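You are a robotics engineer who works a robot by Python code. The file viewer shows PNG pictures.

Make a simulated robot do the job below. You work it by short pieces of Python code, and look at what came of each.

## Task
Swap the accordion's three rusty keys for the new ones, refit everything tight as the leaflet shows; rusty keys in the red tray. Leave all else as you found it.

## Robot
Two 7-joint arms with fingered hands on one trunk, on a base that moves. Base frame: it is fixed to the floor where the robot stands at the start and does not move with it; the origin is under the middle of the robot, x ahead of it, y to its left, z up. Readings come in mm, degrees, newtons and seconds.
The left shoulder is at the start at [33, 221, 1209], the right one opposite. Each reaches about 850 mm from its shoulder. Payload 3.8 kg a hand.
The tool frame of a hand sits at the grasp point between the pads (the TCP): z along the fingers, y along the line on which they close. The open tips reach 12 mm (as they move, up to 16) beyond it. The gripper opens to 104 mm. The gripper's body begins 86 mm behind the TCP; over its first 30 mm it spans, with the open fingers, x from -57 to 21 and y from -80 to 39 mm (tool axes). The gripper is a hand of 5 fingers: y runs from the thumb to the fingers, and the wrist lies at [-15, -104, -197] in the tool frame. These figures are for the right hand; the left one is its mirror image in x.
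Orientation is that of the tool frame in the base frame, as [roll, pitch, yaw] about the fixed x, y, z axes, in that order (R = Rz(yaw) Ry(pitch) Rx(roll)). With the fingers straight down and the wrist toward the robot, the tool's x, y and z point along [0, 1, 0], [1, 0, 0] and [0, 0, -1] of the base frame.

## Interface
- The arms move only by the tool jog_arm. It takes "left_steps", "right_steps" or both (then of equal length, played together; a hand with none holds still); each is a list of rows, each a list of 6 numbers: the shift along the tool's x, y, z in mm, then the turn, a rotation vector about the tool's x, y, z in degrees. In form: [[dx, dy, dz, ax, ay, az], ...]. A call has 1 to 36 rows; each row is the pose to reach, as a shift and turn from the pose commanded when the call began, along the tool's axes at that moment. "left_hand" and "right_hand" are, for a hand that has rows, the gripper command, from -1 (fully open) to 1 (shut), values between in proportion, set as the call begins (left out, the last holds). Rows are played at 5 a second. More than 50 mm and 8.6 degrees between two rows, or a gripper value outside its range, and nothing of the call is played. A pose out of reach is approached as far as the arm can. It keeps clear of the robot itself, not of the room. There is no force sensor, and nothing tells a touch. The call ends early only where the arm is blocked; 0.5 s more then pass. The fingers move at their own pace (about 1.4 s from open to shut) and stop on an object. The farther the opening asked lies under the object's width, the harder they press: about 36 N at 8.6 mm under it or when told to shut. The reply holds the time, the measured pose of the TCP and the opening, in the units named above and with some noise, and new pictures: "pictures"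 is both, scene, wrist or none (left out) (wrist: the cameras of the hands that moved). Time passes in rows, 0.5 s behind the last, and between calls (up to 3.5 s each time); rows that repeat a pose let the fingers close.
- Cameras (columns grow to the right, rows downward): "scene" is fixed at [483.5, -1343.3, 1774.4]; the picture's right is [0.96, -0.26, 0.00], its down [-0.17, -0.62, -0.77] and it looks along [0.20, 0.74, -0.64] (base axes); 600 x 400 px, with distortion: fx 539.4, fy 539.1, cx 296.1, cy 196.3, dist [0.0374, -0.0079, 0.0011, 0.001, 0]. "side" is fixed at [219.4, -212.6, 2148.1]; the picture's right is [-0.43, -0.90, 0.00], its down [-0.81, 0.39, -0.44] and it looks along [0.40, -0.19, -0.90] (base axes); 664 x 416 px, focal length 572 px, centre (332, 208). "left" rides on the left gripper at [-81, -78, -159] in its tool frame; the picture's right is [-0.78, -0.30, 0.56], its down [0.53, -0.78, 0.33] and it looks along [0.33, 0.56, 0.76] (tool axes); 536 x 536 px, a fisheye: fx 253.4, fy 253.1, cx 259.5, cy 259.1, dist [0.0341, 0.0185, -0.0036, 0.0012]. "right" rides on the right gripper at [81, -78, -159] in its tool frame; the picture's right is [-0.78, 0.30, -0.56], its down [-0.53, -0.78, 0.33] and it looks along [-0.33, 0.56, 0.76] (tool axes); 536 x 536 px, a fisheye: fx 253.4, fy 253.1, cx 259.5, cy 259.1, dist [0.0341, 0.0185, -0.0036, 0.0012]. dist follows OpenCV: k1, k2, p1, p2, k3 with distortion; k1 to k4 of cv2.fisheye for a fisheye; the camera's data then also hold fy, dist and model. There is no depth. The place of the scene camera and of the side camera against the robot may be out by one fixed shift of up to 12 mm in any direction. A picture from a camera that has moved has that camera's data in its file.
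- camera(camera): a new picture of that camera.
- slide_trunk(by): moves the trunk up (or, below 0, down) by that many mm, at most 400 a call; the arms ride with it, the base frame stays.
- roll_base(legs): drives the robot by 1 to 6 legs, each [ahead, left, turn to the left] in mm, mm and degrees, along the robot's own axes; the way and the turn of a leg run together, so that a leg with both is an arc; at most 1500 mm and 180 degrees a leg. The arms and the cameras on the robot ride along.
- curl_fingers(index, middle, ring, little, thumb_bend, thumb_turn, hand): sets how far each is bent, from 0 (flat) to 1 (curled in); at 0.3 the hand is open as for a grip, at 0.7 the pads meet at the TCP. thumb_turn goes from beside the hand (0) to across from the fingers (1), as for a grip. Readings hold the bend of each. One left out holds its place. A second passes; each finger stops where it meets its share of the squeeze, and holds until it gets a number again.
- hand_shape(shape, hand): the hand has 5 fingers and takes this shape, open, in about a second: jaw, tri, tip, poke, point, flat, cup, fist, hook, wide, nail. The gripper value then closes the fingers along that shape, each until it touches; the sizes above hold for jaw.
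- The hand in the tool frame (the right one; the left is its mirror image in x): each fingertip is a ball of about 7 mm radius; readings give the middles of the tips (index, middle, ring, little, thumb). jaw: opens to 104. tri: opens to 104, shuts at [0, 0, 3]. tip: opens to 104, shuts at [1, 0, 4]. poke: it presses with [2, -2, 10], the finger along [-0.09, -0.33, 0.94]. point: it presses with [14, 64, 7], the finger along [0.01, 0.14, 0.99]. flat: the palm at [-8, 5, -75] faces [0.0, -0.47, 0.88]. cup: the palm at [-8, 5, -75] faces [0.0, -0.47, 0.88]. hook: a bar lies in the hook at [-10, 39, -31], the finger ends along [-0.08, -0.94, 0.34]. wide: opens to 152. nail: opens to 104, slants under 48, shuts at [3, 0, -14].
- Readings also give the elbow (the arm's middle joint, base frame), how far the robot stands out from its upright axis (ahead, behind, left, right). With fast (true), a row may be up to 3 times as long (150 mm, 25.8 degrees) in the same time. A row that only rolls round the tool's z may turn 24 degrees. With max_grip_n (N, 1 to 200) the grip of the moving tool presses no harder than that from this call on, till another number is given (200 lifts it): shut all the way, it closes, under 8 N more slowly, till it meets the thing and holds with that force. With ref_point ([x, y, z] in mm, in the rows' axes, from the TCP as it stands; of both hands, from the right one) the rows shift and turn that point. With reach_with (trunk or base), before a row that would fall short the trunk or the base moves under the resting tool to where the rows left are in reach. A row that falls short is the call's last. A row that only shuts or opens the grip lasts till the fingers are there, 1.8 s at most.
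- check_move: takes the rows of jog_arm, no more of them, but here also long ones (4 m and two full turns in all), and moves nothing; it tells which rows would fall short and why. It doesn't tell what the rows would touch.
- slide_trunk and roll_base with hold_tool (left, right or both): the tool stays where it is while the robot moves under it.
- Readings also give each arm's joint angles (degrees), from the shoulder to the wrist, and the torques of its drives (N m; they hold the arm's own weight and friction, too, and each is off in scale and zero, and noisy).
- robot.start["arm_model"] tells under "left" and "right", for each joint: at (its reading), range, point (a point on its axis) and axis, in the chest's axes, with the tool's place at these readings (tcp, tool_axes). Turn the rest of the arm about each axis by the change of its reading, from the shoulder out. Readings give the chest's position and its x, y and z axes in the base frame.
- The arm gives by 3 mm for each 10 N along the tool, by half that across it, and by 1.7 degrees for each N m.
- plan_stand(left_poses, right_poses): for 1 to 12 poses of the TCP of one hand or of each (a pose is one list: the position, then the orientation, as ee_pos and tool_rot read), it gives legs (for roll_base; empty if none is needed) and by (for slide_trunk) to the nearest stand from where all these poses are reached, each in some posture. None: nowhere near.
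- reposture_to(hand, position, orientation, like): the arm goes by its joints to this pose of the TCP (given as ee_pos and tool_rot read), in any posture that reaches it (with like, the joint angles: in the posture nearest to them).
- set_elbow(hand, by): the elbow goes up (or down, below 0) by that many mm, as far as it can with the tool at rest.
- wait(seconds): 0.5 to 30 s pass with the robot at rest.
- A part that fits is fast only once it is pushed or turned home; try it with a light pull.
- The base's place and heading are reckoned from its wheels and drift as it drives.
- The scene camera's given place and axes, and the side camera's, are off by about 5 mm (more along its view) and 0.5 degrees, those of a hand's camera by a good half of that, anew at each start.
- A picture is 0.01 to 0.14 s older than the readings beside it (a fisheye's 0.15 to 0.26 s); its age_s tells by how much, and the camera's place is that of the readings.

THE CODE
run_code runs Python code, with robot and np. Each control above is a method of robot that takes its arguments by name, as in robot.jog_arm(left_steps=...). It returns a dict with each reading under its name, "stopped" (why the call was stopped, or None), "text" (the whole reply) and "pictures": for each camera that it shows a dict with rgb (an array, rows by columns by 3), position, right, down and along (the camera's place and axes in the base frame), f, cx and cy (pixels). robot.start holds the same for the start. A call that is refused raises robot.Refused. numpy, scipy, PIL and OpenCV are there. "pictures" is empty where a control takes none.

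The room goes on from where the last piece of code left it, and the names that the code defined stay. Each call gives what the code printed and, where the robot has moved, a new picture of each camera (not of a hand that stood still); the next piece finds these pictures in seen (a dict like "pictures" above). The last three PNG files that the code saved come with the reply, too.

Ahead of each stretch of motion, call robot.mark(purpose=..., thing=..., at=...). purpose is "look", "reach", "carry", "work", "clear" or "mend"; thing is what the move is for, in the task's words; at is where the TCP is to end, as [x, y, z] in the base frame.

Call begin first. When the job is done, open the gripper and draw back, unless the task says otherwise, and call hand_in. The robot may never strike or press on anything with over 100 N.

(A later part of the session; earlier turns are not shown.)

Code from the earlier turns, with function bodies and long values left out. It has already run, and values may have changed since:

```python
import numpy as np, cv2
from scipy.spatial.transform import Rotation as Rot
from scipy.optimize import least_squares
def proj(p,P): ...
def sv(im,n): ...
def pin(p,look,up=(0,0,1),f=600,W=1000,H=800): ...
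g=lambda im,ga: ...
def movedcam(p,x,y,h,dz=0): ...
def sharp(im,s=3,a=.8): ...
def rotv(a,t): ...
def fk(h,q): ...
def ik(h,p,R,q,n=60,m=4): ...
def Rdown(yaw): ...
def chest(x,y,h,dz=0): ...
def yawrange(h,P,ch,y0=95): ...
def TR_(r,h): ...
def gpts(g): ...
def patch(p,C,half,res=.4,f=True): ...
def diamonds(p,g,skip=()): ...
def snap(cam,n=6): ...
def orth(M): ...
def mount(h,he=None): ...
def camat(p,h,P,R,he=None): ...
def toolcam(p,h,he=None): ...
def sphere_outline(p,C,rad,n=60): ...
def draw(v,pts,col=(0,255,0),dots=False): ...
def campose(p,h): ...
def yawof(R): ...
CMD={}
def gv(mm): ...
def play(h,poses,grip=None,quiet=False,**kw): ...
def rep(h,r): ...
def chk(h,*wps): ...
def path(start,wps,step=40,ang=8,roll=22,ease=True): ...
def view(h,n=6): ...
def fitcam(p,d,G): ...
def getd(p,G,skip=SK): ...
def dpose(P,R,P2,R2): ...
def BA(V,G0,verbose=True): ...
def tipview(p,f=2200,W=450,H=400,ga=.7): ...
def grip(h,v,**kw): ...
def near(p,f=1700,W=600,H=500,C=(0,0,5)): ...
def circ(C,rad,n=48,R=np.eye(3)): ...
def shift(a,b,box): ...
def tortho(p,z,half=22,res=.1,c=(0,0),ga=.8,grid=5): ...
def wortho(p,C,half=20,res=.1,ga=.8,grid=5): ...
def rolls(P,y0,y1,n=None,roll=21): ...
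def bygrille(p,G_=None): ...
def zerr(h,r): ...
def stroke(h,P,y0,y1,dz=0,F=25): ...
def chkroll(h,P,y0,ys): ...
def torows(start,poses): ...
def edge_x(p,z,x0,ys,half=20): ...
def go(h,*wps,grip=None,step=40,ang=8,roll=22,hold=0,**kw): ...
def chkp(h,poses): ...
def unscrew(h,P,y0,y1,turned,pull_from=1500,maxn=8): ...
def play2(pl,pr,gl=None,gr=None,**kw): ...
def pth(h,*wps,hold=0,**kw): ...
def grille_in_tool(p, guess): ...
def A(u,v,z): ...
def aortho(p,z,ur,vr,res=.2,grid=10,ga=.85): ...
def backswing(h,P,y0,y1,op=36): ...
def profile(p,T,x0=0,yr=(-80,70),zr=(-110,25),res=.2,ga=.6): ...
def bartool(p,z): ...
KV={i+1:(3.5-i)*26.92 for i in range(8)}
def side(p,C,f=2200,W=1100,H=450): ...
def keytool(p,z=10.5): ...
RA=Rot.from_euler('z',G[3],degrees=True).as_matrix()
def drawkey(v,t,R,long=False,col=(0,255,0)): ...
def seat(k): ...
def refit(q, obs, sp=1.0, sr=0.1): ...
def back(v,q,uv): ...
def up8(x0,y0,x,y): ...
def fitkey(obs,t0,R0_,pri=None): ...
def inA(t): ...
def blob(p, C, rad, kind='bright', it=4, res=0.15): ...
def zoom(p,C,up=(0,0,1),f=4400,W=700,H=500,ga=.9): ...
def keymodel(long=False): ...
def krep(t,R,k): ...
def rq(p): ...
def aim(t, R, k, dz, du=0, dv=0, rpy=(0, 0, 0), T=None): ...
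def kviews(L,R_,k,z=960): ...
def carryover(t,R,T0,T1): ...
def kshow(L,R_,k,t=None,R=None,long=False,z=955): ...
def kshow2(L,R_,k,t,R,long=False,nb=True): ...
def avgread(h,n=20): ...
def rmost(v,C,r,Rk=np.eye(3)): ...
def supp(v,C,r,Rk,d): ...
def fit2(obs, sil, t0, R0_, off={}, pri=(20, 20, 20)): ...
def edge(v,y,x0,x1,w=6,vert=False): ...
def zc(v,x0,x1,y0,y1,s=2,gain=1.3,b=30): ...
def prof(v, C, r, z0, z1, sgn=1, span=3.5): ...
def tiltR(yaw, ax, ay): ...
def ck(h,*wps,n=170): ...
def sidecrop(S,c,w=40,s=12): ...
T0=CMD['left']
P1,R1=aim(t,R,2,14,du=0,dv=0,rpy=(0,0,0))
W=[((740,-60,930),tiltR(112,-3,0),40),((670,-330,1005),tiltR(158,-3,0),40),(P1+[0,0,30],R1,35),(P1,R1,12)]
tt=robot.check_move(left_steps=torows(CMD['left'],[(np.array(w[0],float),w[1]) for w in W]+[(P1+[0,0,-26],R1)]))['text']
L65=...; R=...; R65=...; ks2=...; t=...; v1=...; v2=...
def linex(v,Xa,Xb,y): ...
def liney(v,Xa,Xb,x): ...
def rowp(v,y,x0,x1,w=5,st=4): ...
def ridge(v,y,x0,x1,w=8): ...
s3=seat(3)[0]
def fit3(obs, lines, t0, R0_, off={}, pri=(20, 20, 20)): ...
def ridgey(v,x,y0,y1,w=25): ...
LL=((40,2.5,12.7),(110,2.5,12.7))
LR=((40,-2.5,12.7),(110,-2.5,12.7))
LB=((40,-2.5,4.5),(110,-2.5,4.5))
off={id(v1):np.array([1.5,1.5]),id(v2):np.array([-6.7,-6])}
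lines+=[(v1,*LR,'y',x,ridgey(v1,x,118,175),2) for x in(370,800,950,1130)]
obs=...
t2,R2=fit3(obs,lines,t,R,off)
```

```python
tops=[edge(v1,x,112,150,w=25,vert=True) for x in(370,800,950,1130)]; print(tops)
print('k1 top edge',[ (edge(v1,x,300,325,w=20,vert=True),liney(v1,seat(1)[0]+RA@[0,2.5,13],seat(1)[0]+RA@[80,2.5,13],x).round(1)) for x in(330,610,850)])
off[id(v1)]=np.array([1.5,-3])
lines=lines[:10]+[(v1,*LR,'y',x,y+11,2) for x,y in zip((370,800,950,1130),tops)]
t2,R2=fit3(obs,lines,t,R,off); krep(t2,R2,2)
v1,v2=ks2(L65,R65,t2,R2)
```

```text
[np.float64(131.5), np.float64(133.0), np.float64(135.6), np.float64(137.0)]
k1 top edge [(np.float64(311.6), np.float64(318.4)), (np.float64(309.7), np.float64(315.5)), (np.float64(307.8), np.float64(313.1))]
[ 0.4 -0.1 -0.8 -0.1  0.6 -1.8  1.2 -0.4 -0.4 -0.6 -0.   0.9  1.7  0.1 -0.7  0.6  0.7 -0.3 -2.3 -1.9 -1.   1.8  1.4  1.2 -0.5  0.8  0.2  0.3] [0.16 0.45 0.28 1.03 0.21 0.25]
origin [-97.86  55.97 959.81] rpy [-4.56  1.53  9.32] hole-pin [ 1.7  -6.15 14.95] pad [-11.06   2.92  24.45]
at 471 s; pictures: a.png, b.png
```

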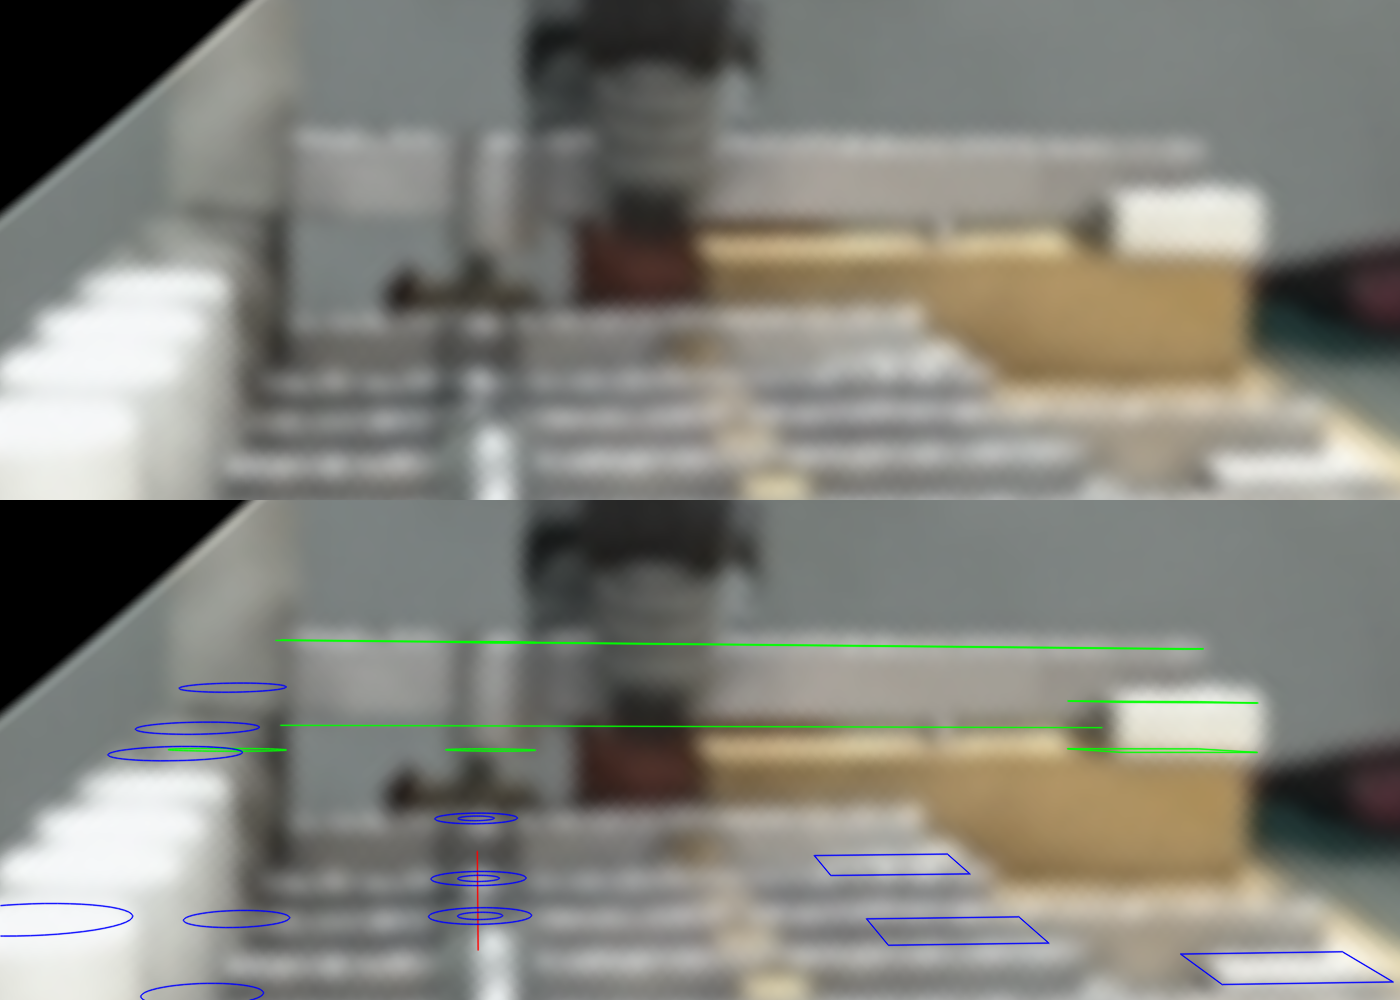

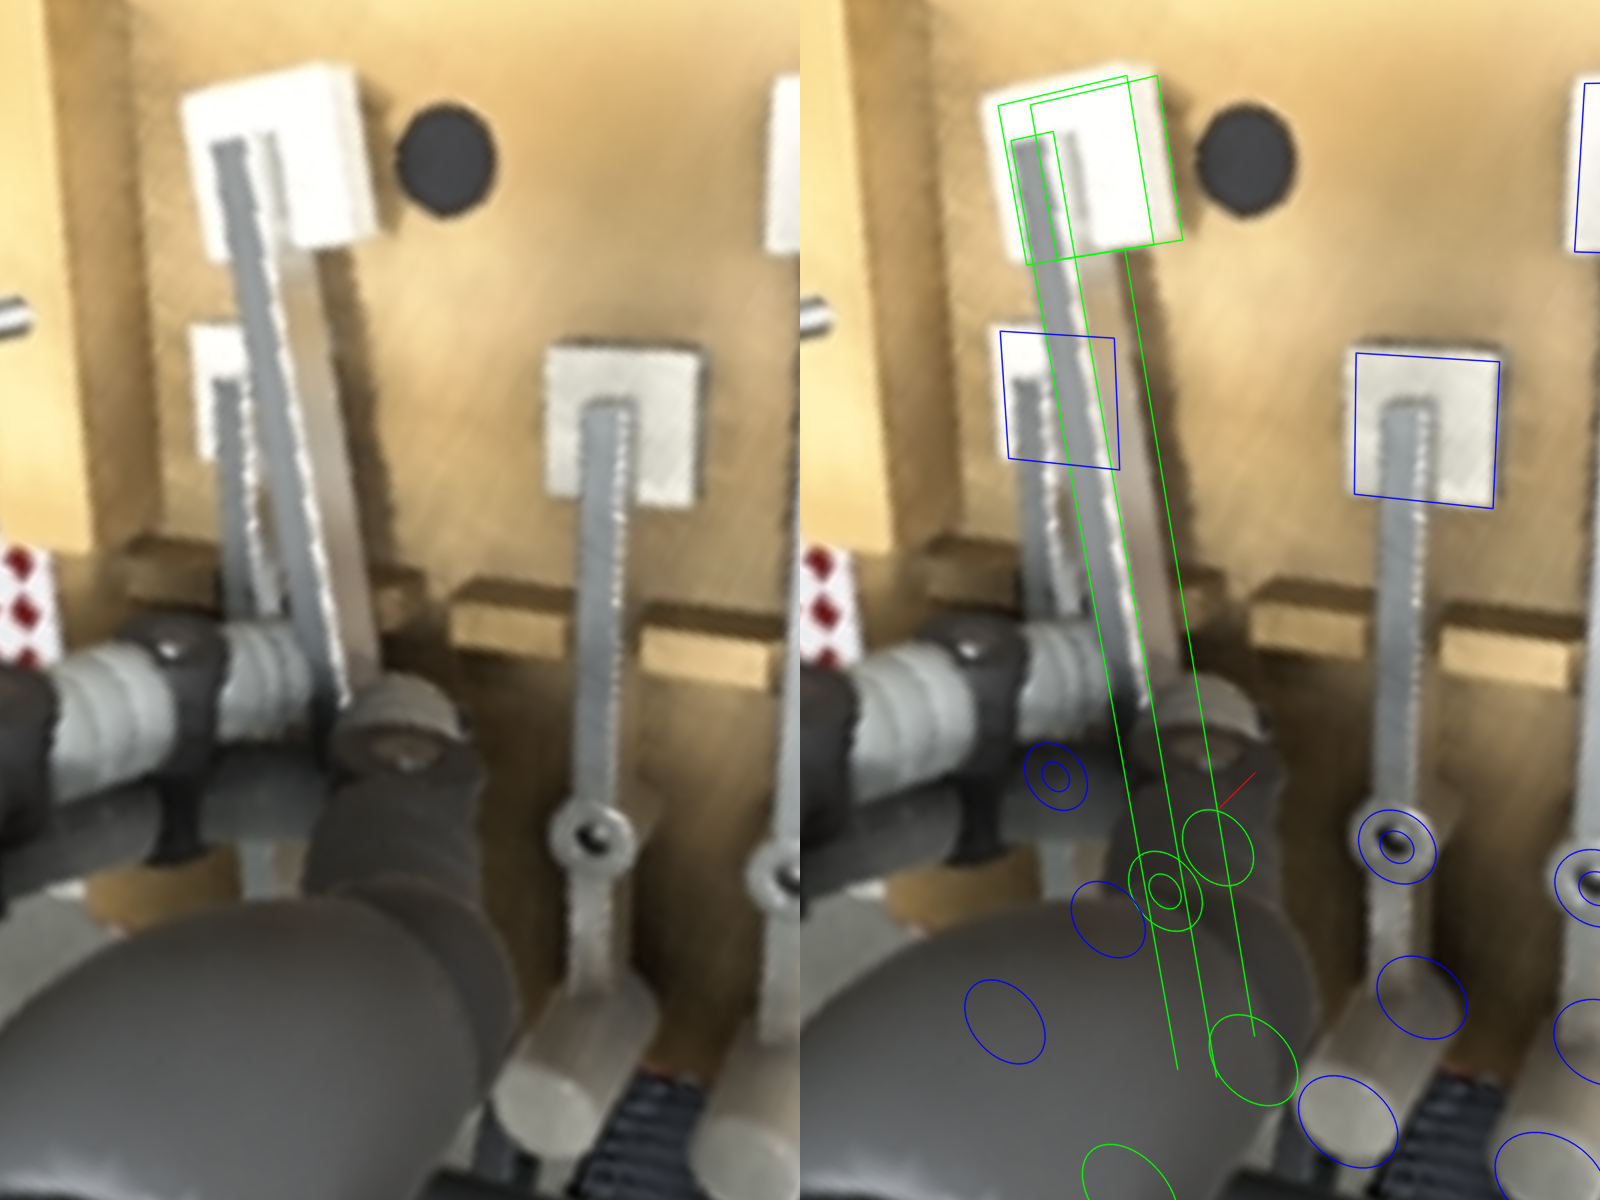

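```python
LB=((40,-2.5,3.5),(110,-2.5,3.5))
lines=lines[:4]+[(v2,*LB,'x',y,x,2) for y,x in((290,319.4),(500,353.6),(600,368.5))]+lines[7:]
vv1,vv2=obs[0][0],obs[3][0]
lines=[((vv2 if l[3]=='x' else vv1),)+tuple(l[1:]) for l in lines]
t,R=fit3(obs,lines,t,R,off); krep(t,R,2)
T0=CMD['left']; P1,R1=aim(t,R,2,4.0,du=-.1,dv=.2,rpy=(0,0,0)); print(P1,Rot.from_matrix(R1).as_euler('xyz',degrees=True))
r=go('left',(P1,R1,4),ang=3.5,roll=3.5,hold=2)
t,R=carryover(t,R,T0,CMD['left']); krep(t,R,2)
L66=view('left'); R66=view('right')
v1,v2=ks2(L66,R66,t,R)
sv(zc(v1,130,800,100,480,2,2.0,60),'c.png')
```

```text
[ 0.3 -0.1 -0.7 -0.1  0.4 -1.3  0.3 -0.5 -0.8 -0.5 -0.5  0.9  0.8  0.1 -0.5  0.5  0.4 -0.7 -1.  -0.8 -0.1  1.5  1.   0.7 -0.4  0.7  0.1  0.2] [0.15 0.44 0.28 0.96 0.21 0.25]
origin [-97.93  56.66 959.83] rpy [-2.44  1.5   9.17] hole-pin [ 1.65 -5.53 15.  ] pad [-11.09   3.39  24.53]
[ 652.65 -468.3   957.88] [174.35   1.09 172.17]
l t=472.0 cmd [ 652.7 -468.3  957.9] yaw 172.2 err [-1.3 -0.7  1. ] [ 0.1 -0.1 -0.1] gap 0.1 tips [[-9.8, 8.2, 3.5], [8.9, 6.2, 3.5], [-1.0, -8.1, 2.6]]
origin [-100.1   67.5  948. ] rpy [-0.  0. -0.] hole-pin [-0.1  0.2  4. ] pad [-12.1   0.2  15. ]
at 472 s; pictures: scene, left, side, a.png, b.png, c.png
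```

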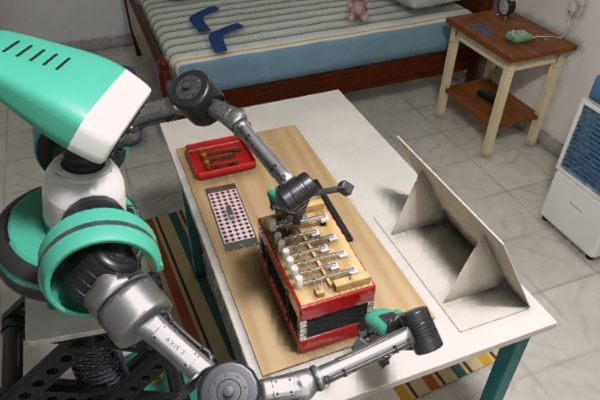

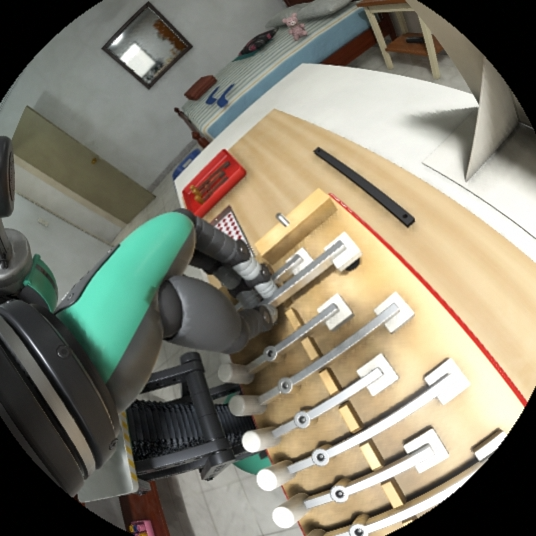

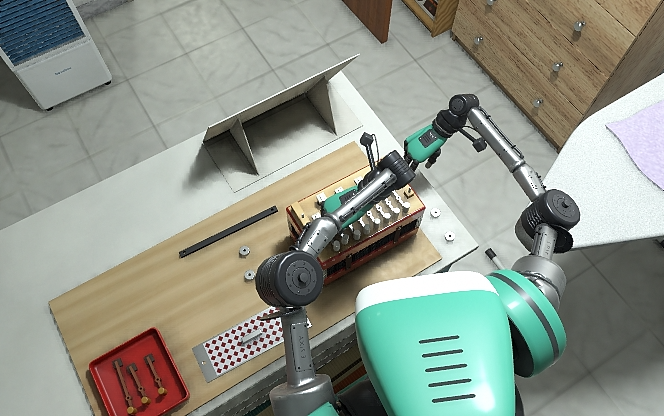

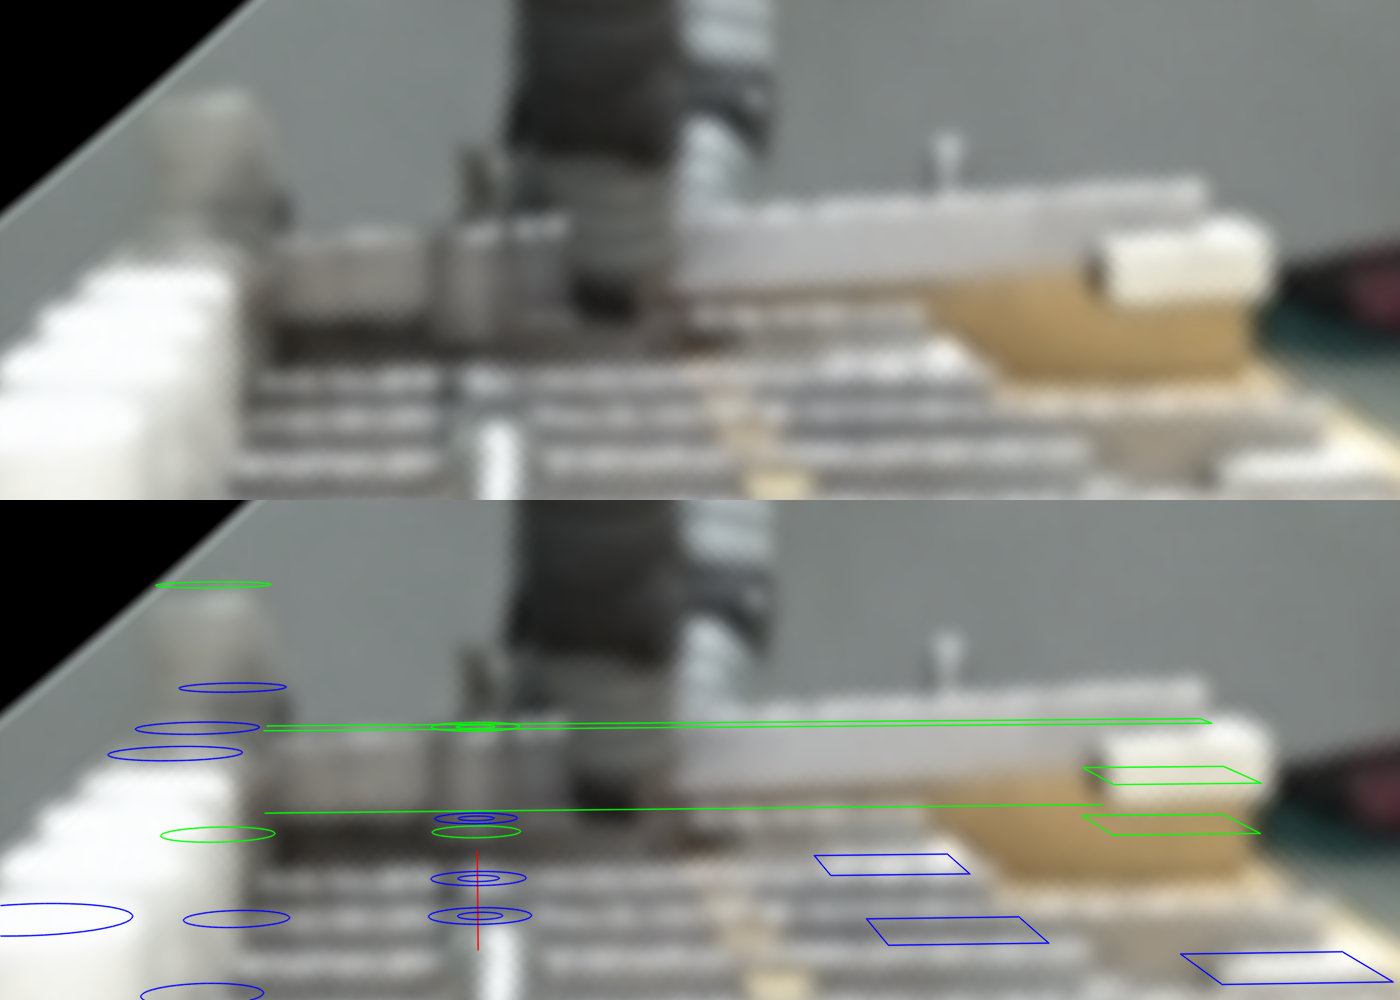

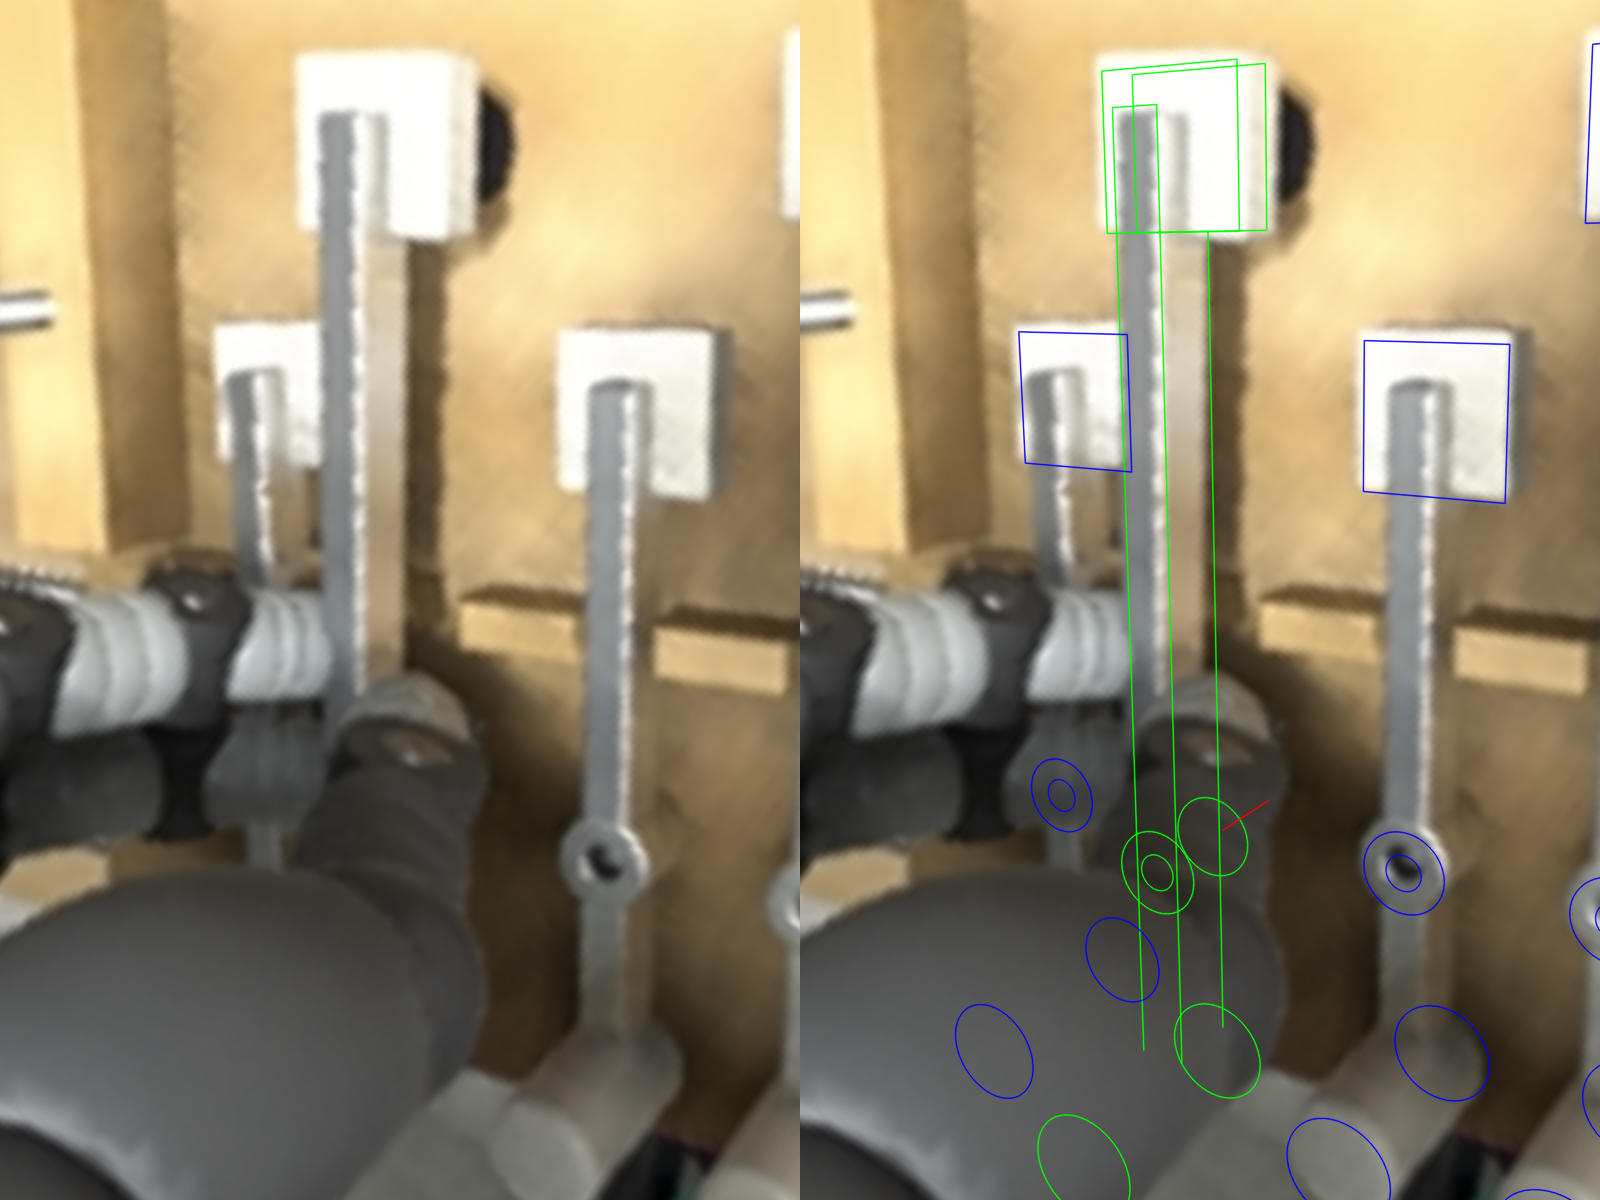

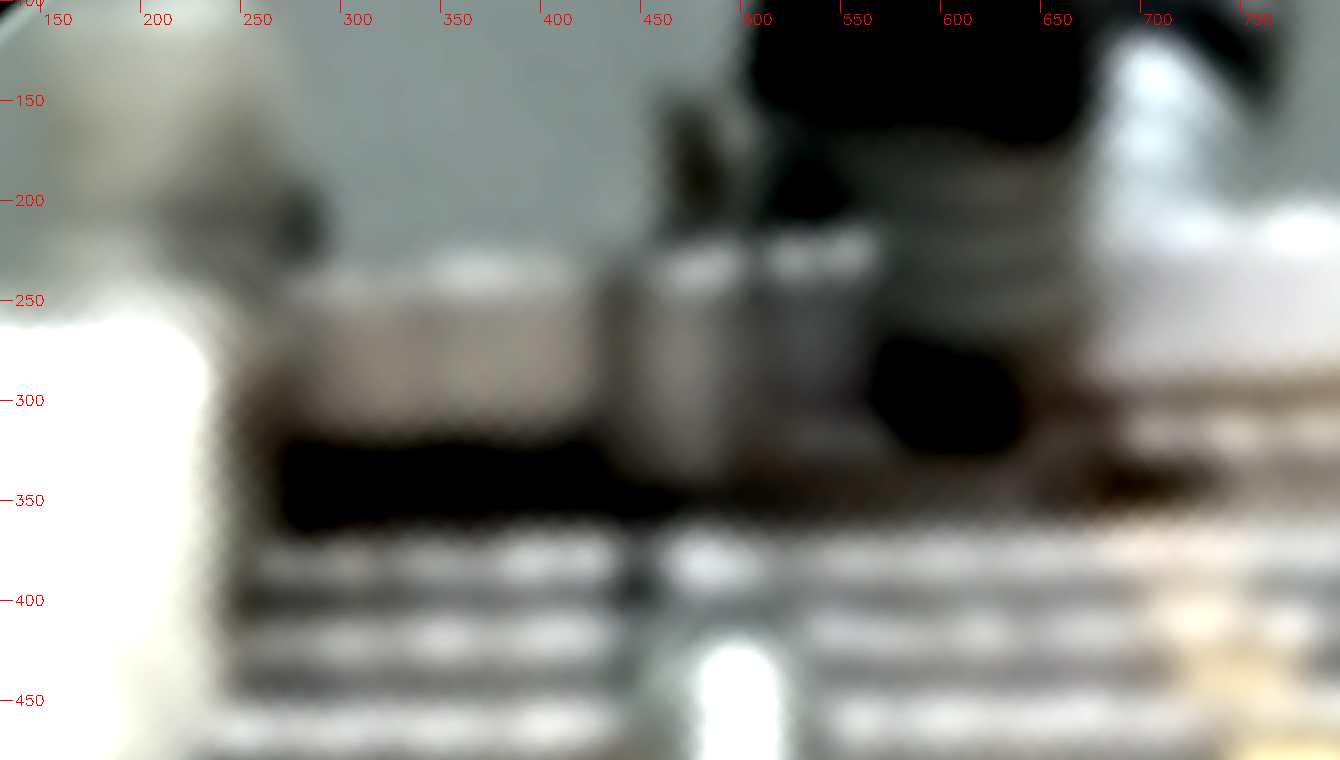

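```python
def k3off(v2,ys,xr):
    s3=seat(3)[0]; o=[]
    for y,x in zip(ys,xr): o.append(ridge(v2,y,x-20,x+20)-linex(v2,s3+RA@[40,-2.5,12.7],s3+RA@[80,-2.5,12.7],y))
    return np.round(o,1)
print('k3',k3off(v2,(540,640,720,790),(627,626,625,623)))
rid=[(y,ridge(v2,y,338,378,5)) for y in(280,400,500,600,680)]; bot=[(y,edge(v2,y,392,420,4)) for y in(280,400,500,620)]; lef=[(y,edge(v2,y,308,334,4)) for y in(280,500,540)]
print(rid,bot,lef)
tops=[edge(v1,x,y-18,y+14,w=20,vert=True) for x,y in((370,226),(850,197),(1050,185),(1150,178))]; print(tops)
print('k1 top edge',[ (edge(v1,x,298,322,w=20,vert=True),liney(v1,seat(1)[0]+RA@[0,2.5,13],seat(1)[0]+RA@[80,2.5,13],x).round(1)) for x in(760,850)])
off={id(v1):np.array([5.5,-4]),id(v2):np.array([np.mean(k3off(v2,(640,720,790),(626,625,623))),-9])}
lines=[(v2,*LR,'x',y,x,1.2) for y,x in rid]+[(v2,*LB,'x',y,x,2) for y,x in bot]+[(v2,*LL,'x',y,x,2.5) for y,x in lef]+[(v1,*LR,'y',x,y+11,2) for x,y in zip((370,850,1050,1150),tops)]
obs=[(v1,(32,0,6),(466,285),(2,40)),(v1,(0,0,24),(207,145),(4,40)),(v1,(120,-9.7,0),(1190,303),(4,4)),(v2,(129.7,9.7,6.3),(297,55),4),(v2,(129.7,-9.7,0),(475,58),4),(v2,(110.3,-9.7,0),(474,235),4),(v2,(110.3,9.7,6.3),(300,228),4)]
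t2,R2=fit3(obs,lines,t,R,off); krep(t2,R2,2)
```

```text
k3 [-2.3 -2.3 -0.8 -1.2]
[(280, np.float64(359.0)), (400, np.float64(359.4)), (500, np.float64(361.3)), (600, np.float64(360.3)), (680, np.float64(360.0))] [(280, np.float64(406.0)), (400, np.float64(405.1)), (500, np.float64(404.1)), (620, np.float64(403.1))] [(280, np.float64(317.9)), (500, np.float64(322.4)), (540, np.float64(321.9))]
[np.float64(225.6), np.float64(197.0), np.float64(186.0), np.float64(179.5)]
k1 top edge [(np.float64(307.0), np.float64(314.0)), (np.float64(304.5), np.float64(313.1))]
[ 3.1 -0.1 -0.1  0.2 -0.9 -1.4  1.   1.3  0.3  0.6 -0.3  1.1  1.   1.6 -0.3 -0.  -1.1  0.2  0.8 -1.2 -1.  -0.7 -0.4  1.8  1.1  1.5 -0.4  0.2 -0.   0.4] [0.15 0.44 0.31 0.87 0.2  0.25]
origin [-100.76   71.49  945.74] rpy [-0.64 -3.2  -3.62] hole-pin [-0.87  2.18  3.53] pad [-13.07  -1.35  17.65]
at 472 s; pictures: none, as the robot has not moved
```

```python
t,R=t2+RA@np.array([-.2,0,0]),R2
T0=CMD['left']; Pa,Ra=aim(t,R,2,3.0,du=0,dv=.2,rpy=(0,-.5,-.5)); Pb,Rb=aim(t,R,2,-2.2,du=0,dv=.2,rpy=(0,-.5,-.5))
r=go('left',(Pa,Ra,3),(Pa,Ra,3),(Pb,Rb,1.8),ang=3,roll=3,hold=2)
t,R=carryover(t,R,T0,CMD['left']); krep(t,R,2)
L67=view('left'); R67=view('right')
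v1,v2=ks2(L67,R67,t,R)
```

```text
l t=473.6 cmd [ 654.2 -469.3  951.3] yaw 175.3 err [-0.1 -0.6  1.6] [-0.   0.2 -0. ] gap 0.0 tips [[-9.8, 8.2, 3.5], [8.9, 6.2, 3.5], [-1.0, -8.1, 2.6]]
origin [-100.     67.78  941.52] rpy [ 0.  -0.5 -0.5] hole-pin [-0.   0.2 -2.2] pad [-12.    -0.29   9.29]
at 474 s; pictures: scene, left, side, a.png, b.png
```

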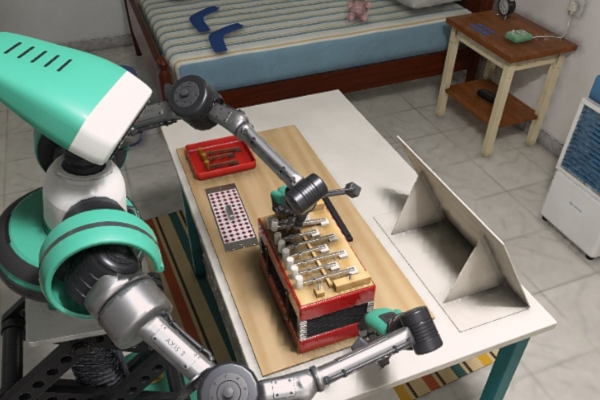

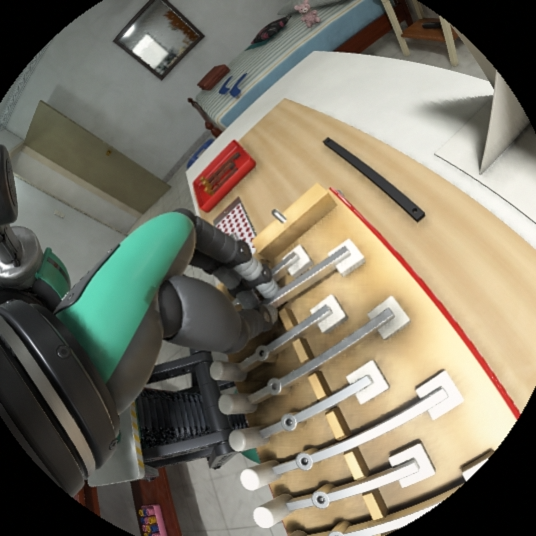

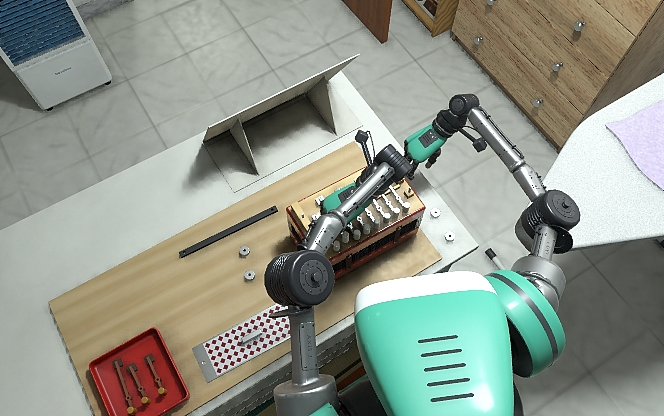

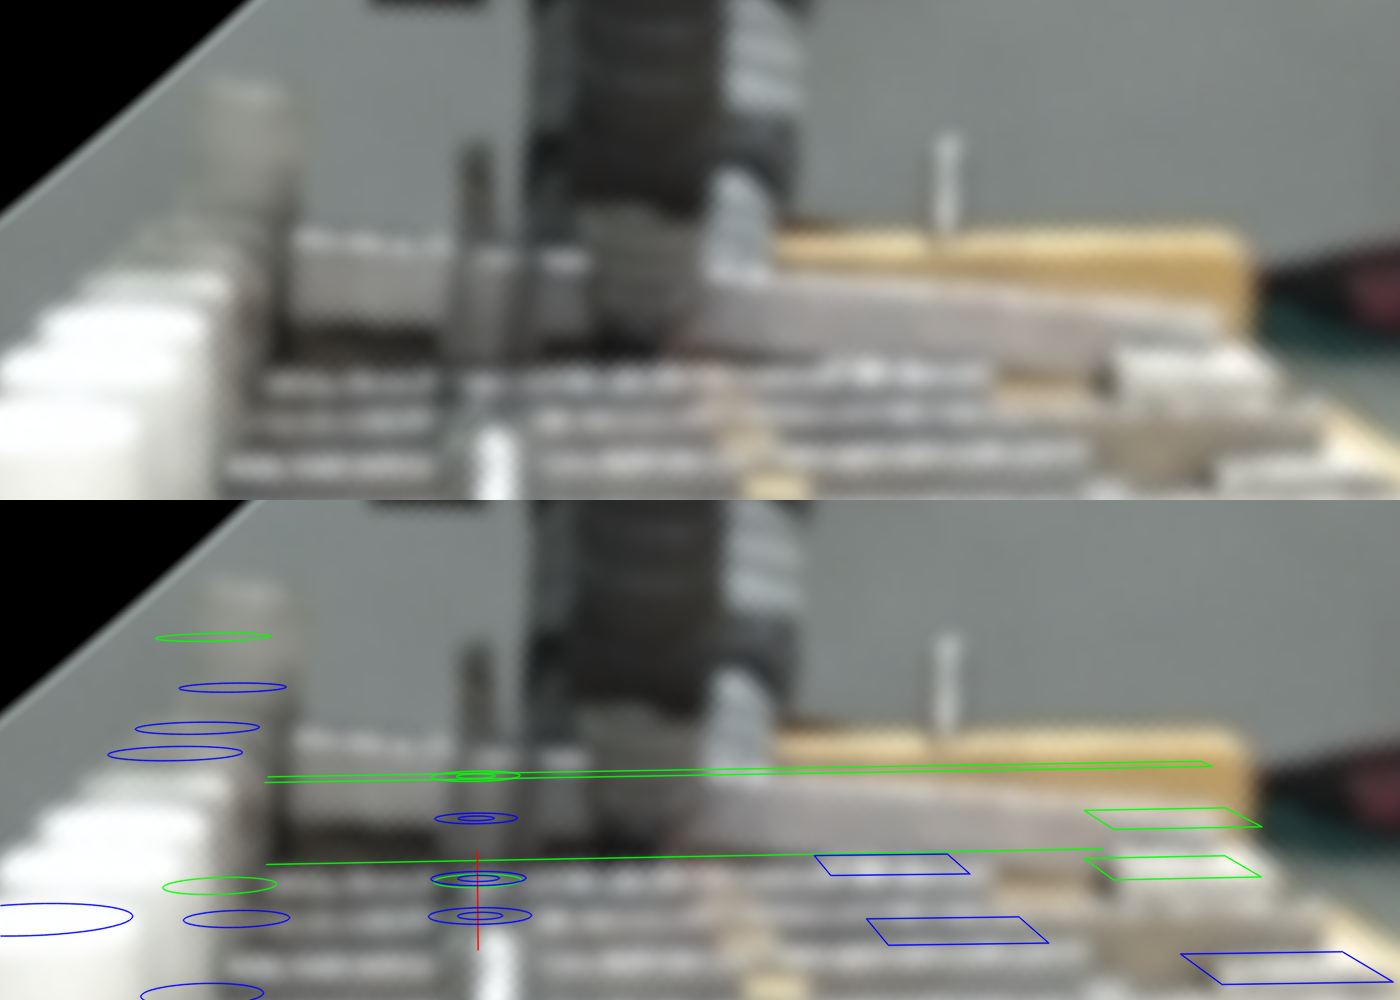

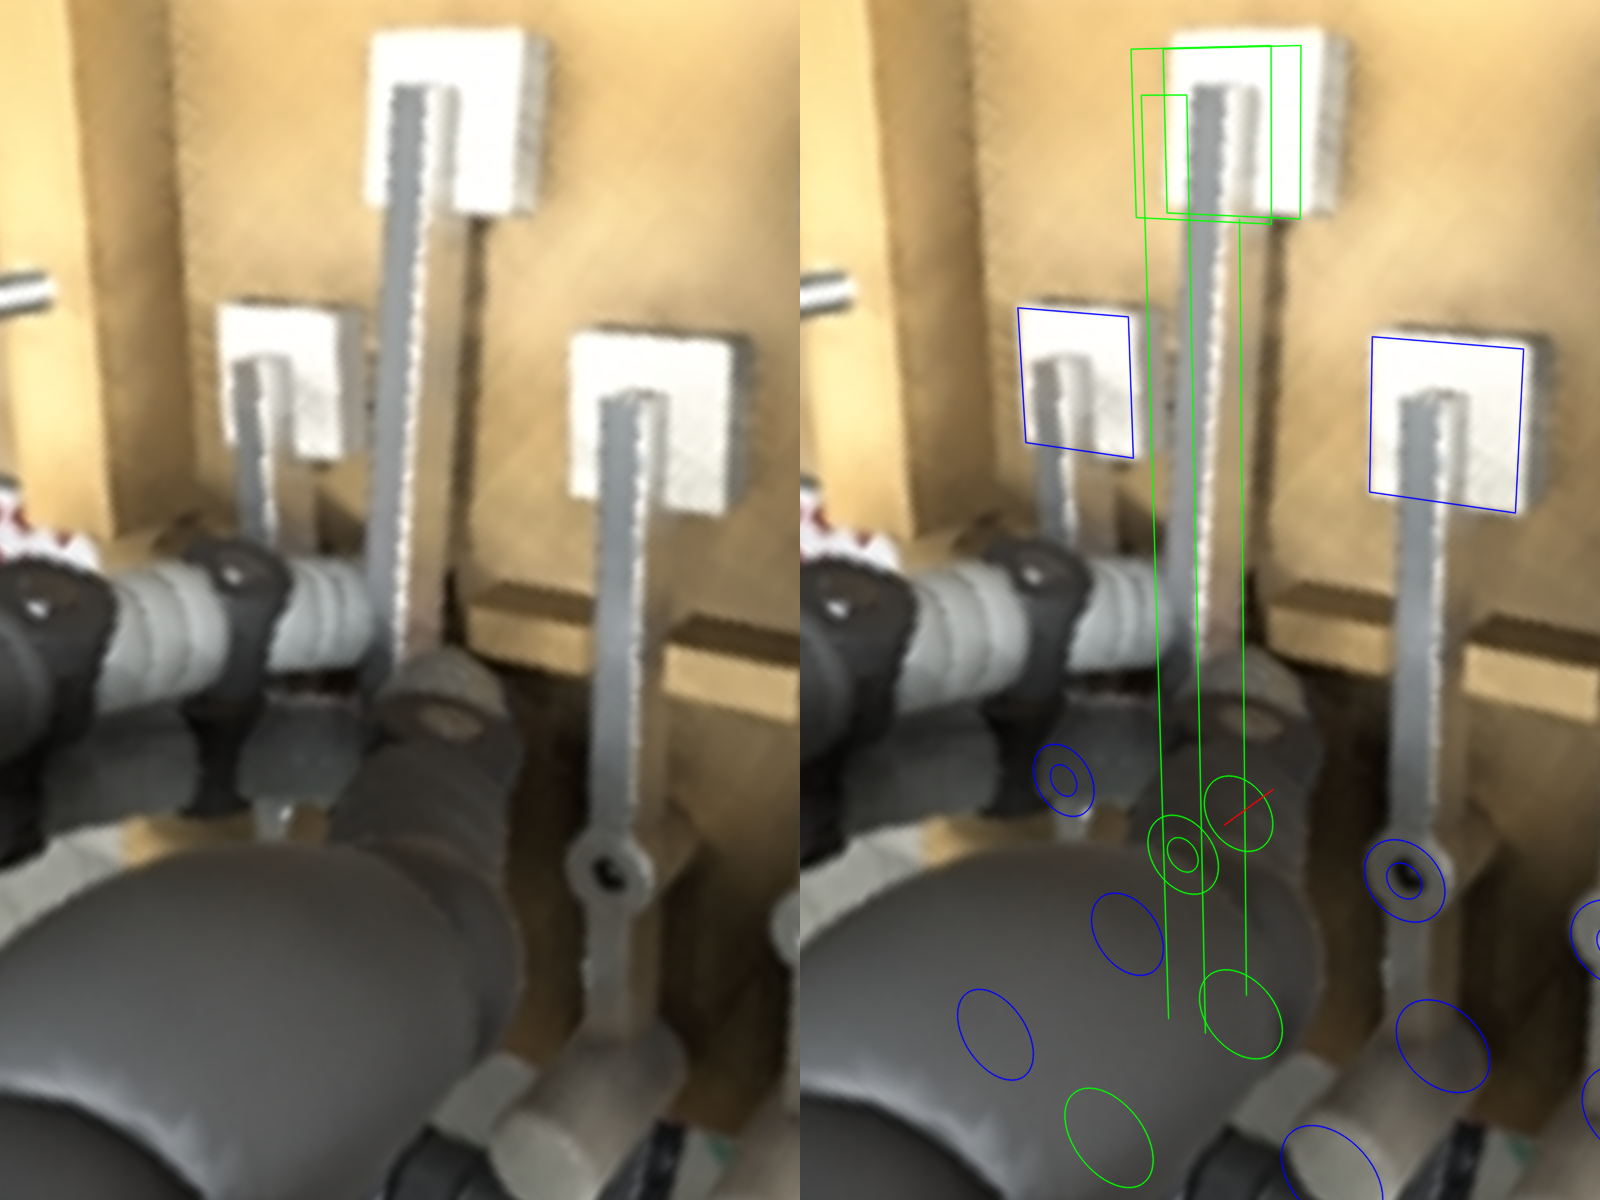

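```python
o3=k3off(v2,(640,720,790),(636,634,632)); print('k3',o3)
rid=[(y,ridge(v2,y,x-20,x+20,5)) for y,x in((260,416),(380,411),(500,405),(600,401),(650,399))]; bot=[(y,edge(v2,y,x-14,x+14,4)) for y,x in((260,467),(380,459),(500,449),(600,442))]; lef=[(y,edge(v2,y,x-13,x+13,4)) for y,x in((260,383),(500,371),(540,369))]
print(rid,bot,lef)
tops=[edge(v1,x,y-16,y+14,w=18,vert=True) for x,y in((330,230),(410,237),(565,250),(740,265))]; print(tops)
bots=[edge(v1,x,y-16,y+16,w=18,vert=True) for x,y in((330,322),(410,328))]; print(bots)
print('stud',ridge(v1,460,460,530),'k3 hl',ridge(v1,383,450,520,4))
off={id(v1):np.array([2.5,-2.5]),id(v2):np.array([np.mean(o3),-5])}
lines=[(v2,*LR,'x',y,x,1.2) for y,x in rid]+[(v2,*LB,'x',y,x,2) for y,x in bot]+[(v2,*LL,'x',y,x,2.5) for y,x in lef]+[(v1,*LR,'y',x,y+11,2) for x,y in zip((330,410,565,740),tops)]+[(v1,*LR,'y',1150,313,4)]
obs=[(v1,(32,0,6),(487,310),(6,40)),(v1,(0,0,27),(245,115),(3,40)),(v1,(120,-9.7,6.3),(1192,370),(4,8)),(v2,(129.7,9.7,6.3),(371,32),4),(v2,(129.7,-9.7,0),(549,35),4),(v2,(110.3,-9.7,0),(538,210),4),(v2,(110.3,9.7,6.3),(364,204),4)]
t2,R2=fit3(obs,lines,t,R,off); krep(t2,R2,2)
sv(zc(v1,130,800,60,480,2,2.4,50),'c.png')
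v1,v2=ks2(L67,R67,t2,R2)
```

```text
k3 [1.6 3.6 5. ]
[(260, np.float64(420.4)), (380, np.float64(413.7)), (500, np.float64(406.3)), (600, np.float64(400.6)), (650, np.float64(399.4))] [(260, np.float64(464.6)), (380, np.float64(457.5)), (500, np.float64(449.5)), (600, np.float64(443.1))] [(260, np.float64(381.0)), (500, np.float64(372.9)), (540, np.float64(365.9))]
[np.float64(231.0), np.float64(238.5), np.float64(248.5), np.float64(262.7)]
[np.float64(319.6), np.float64(324.1)]
stud 497.8 k3 hl 483.3
[ 0.2 -0.1 -0.5  0.   1.5  0.1  1.2 -0.2 -0.2  0.3 -0.8  0.9  1.  -0.1 -0.5 -0.3  0.4  0.7 -0.6 -0.6 -0.7 -0.5 -0.3  1.  -0.3  1.7 -0.3 -0.7  0.7  0.8 -1. ] [0.17 0.41 0.22 0.88 0.25 0.28]
origin [-99.27  68.57 947.68] rpy [-0.8   5.09 -1.58] hole-pin [0.59 0.39 0.84] pad [-11.65  -1.15   6.87]
at 474 s; pictures: c.png, a.png, b.png
```

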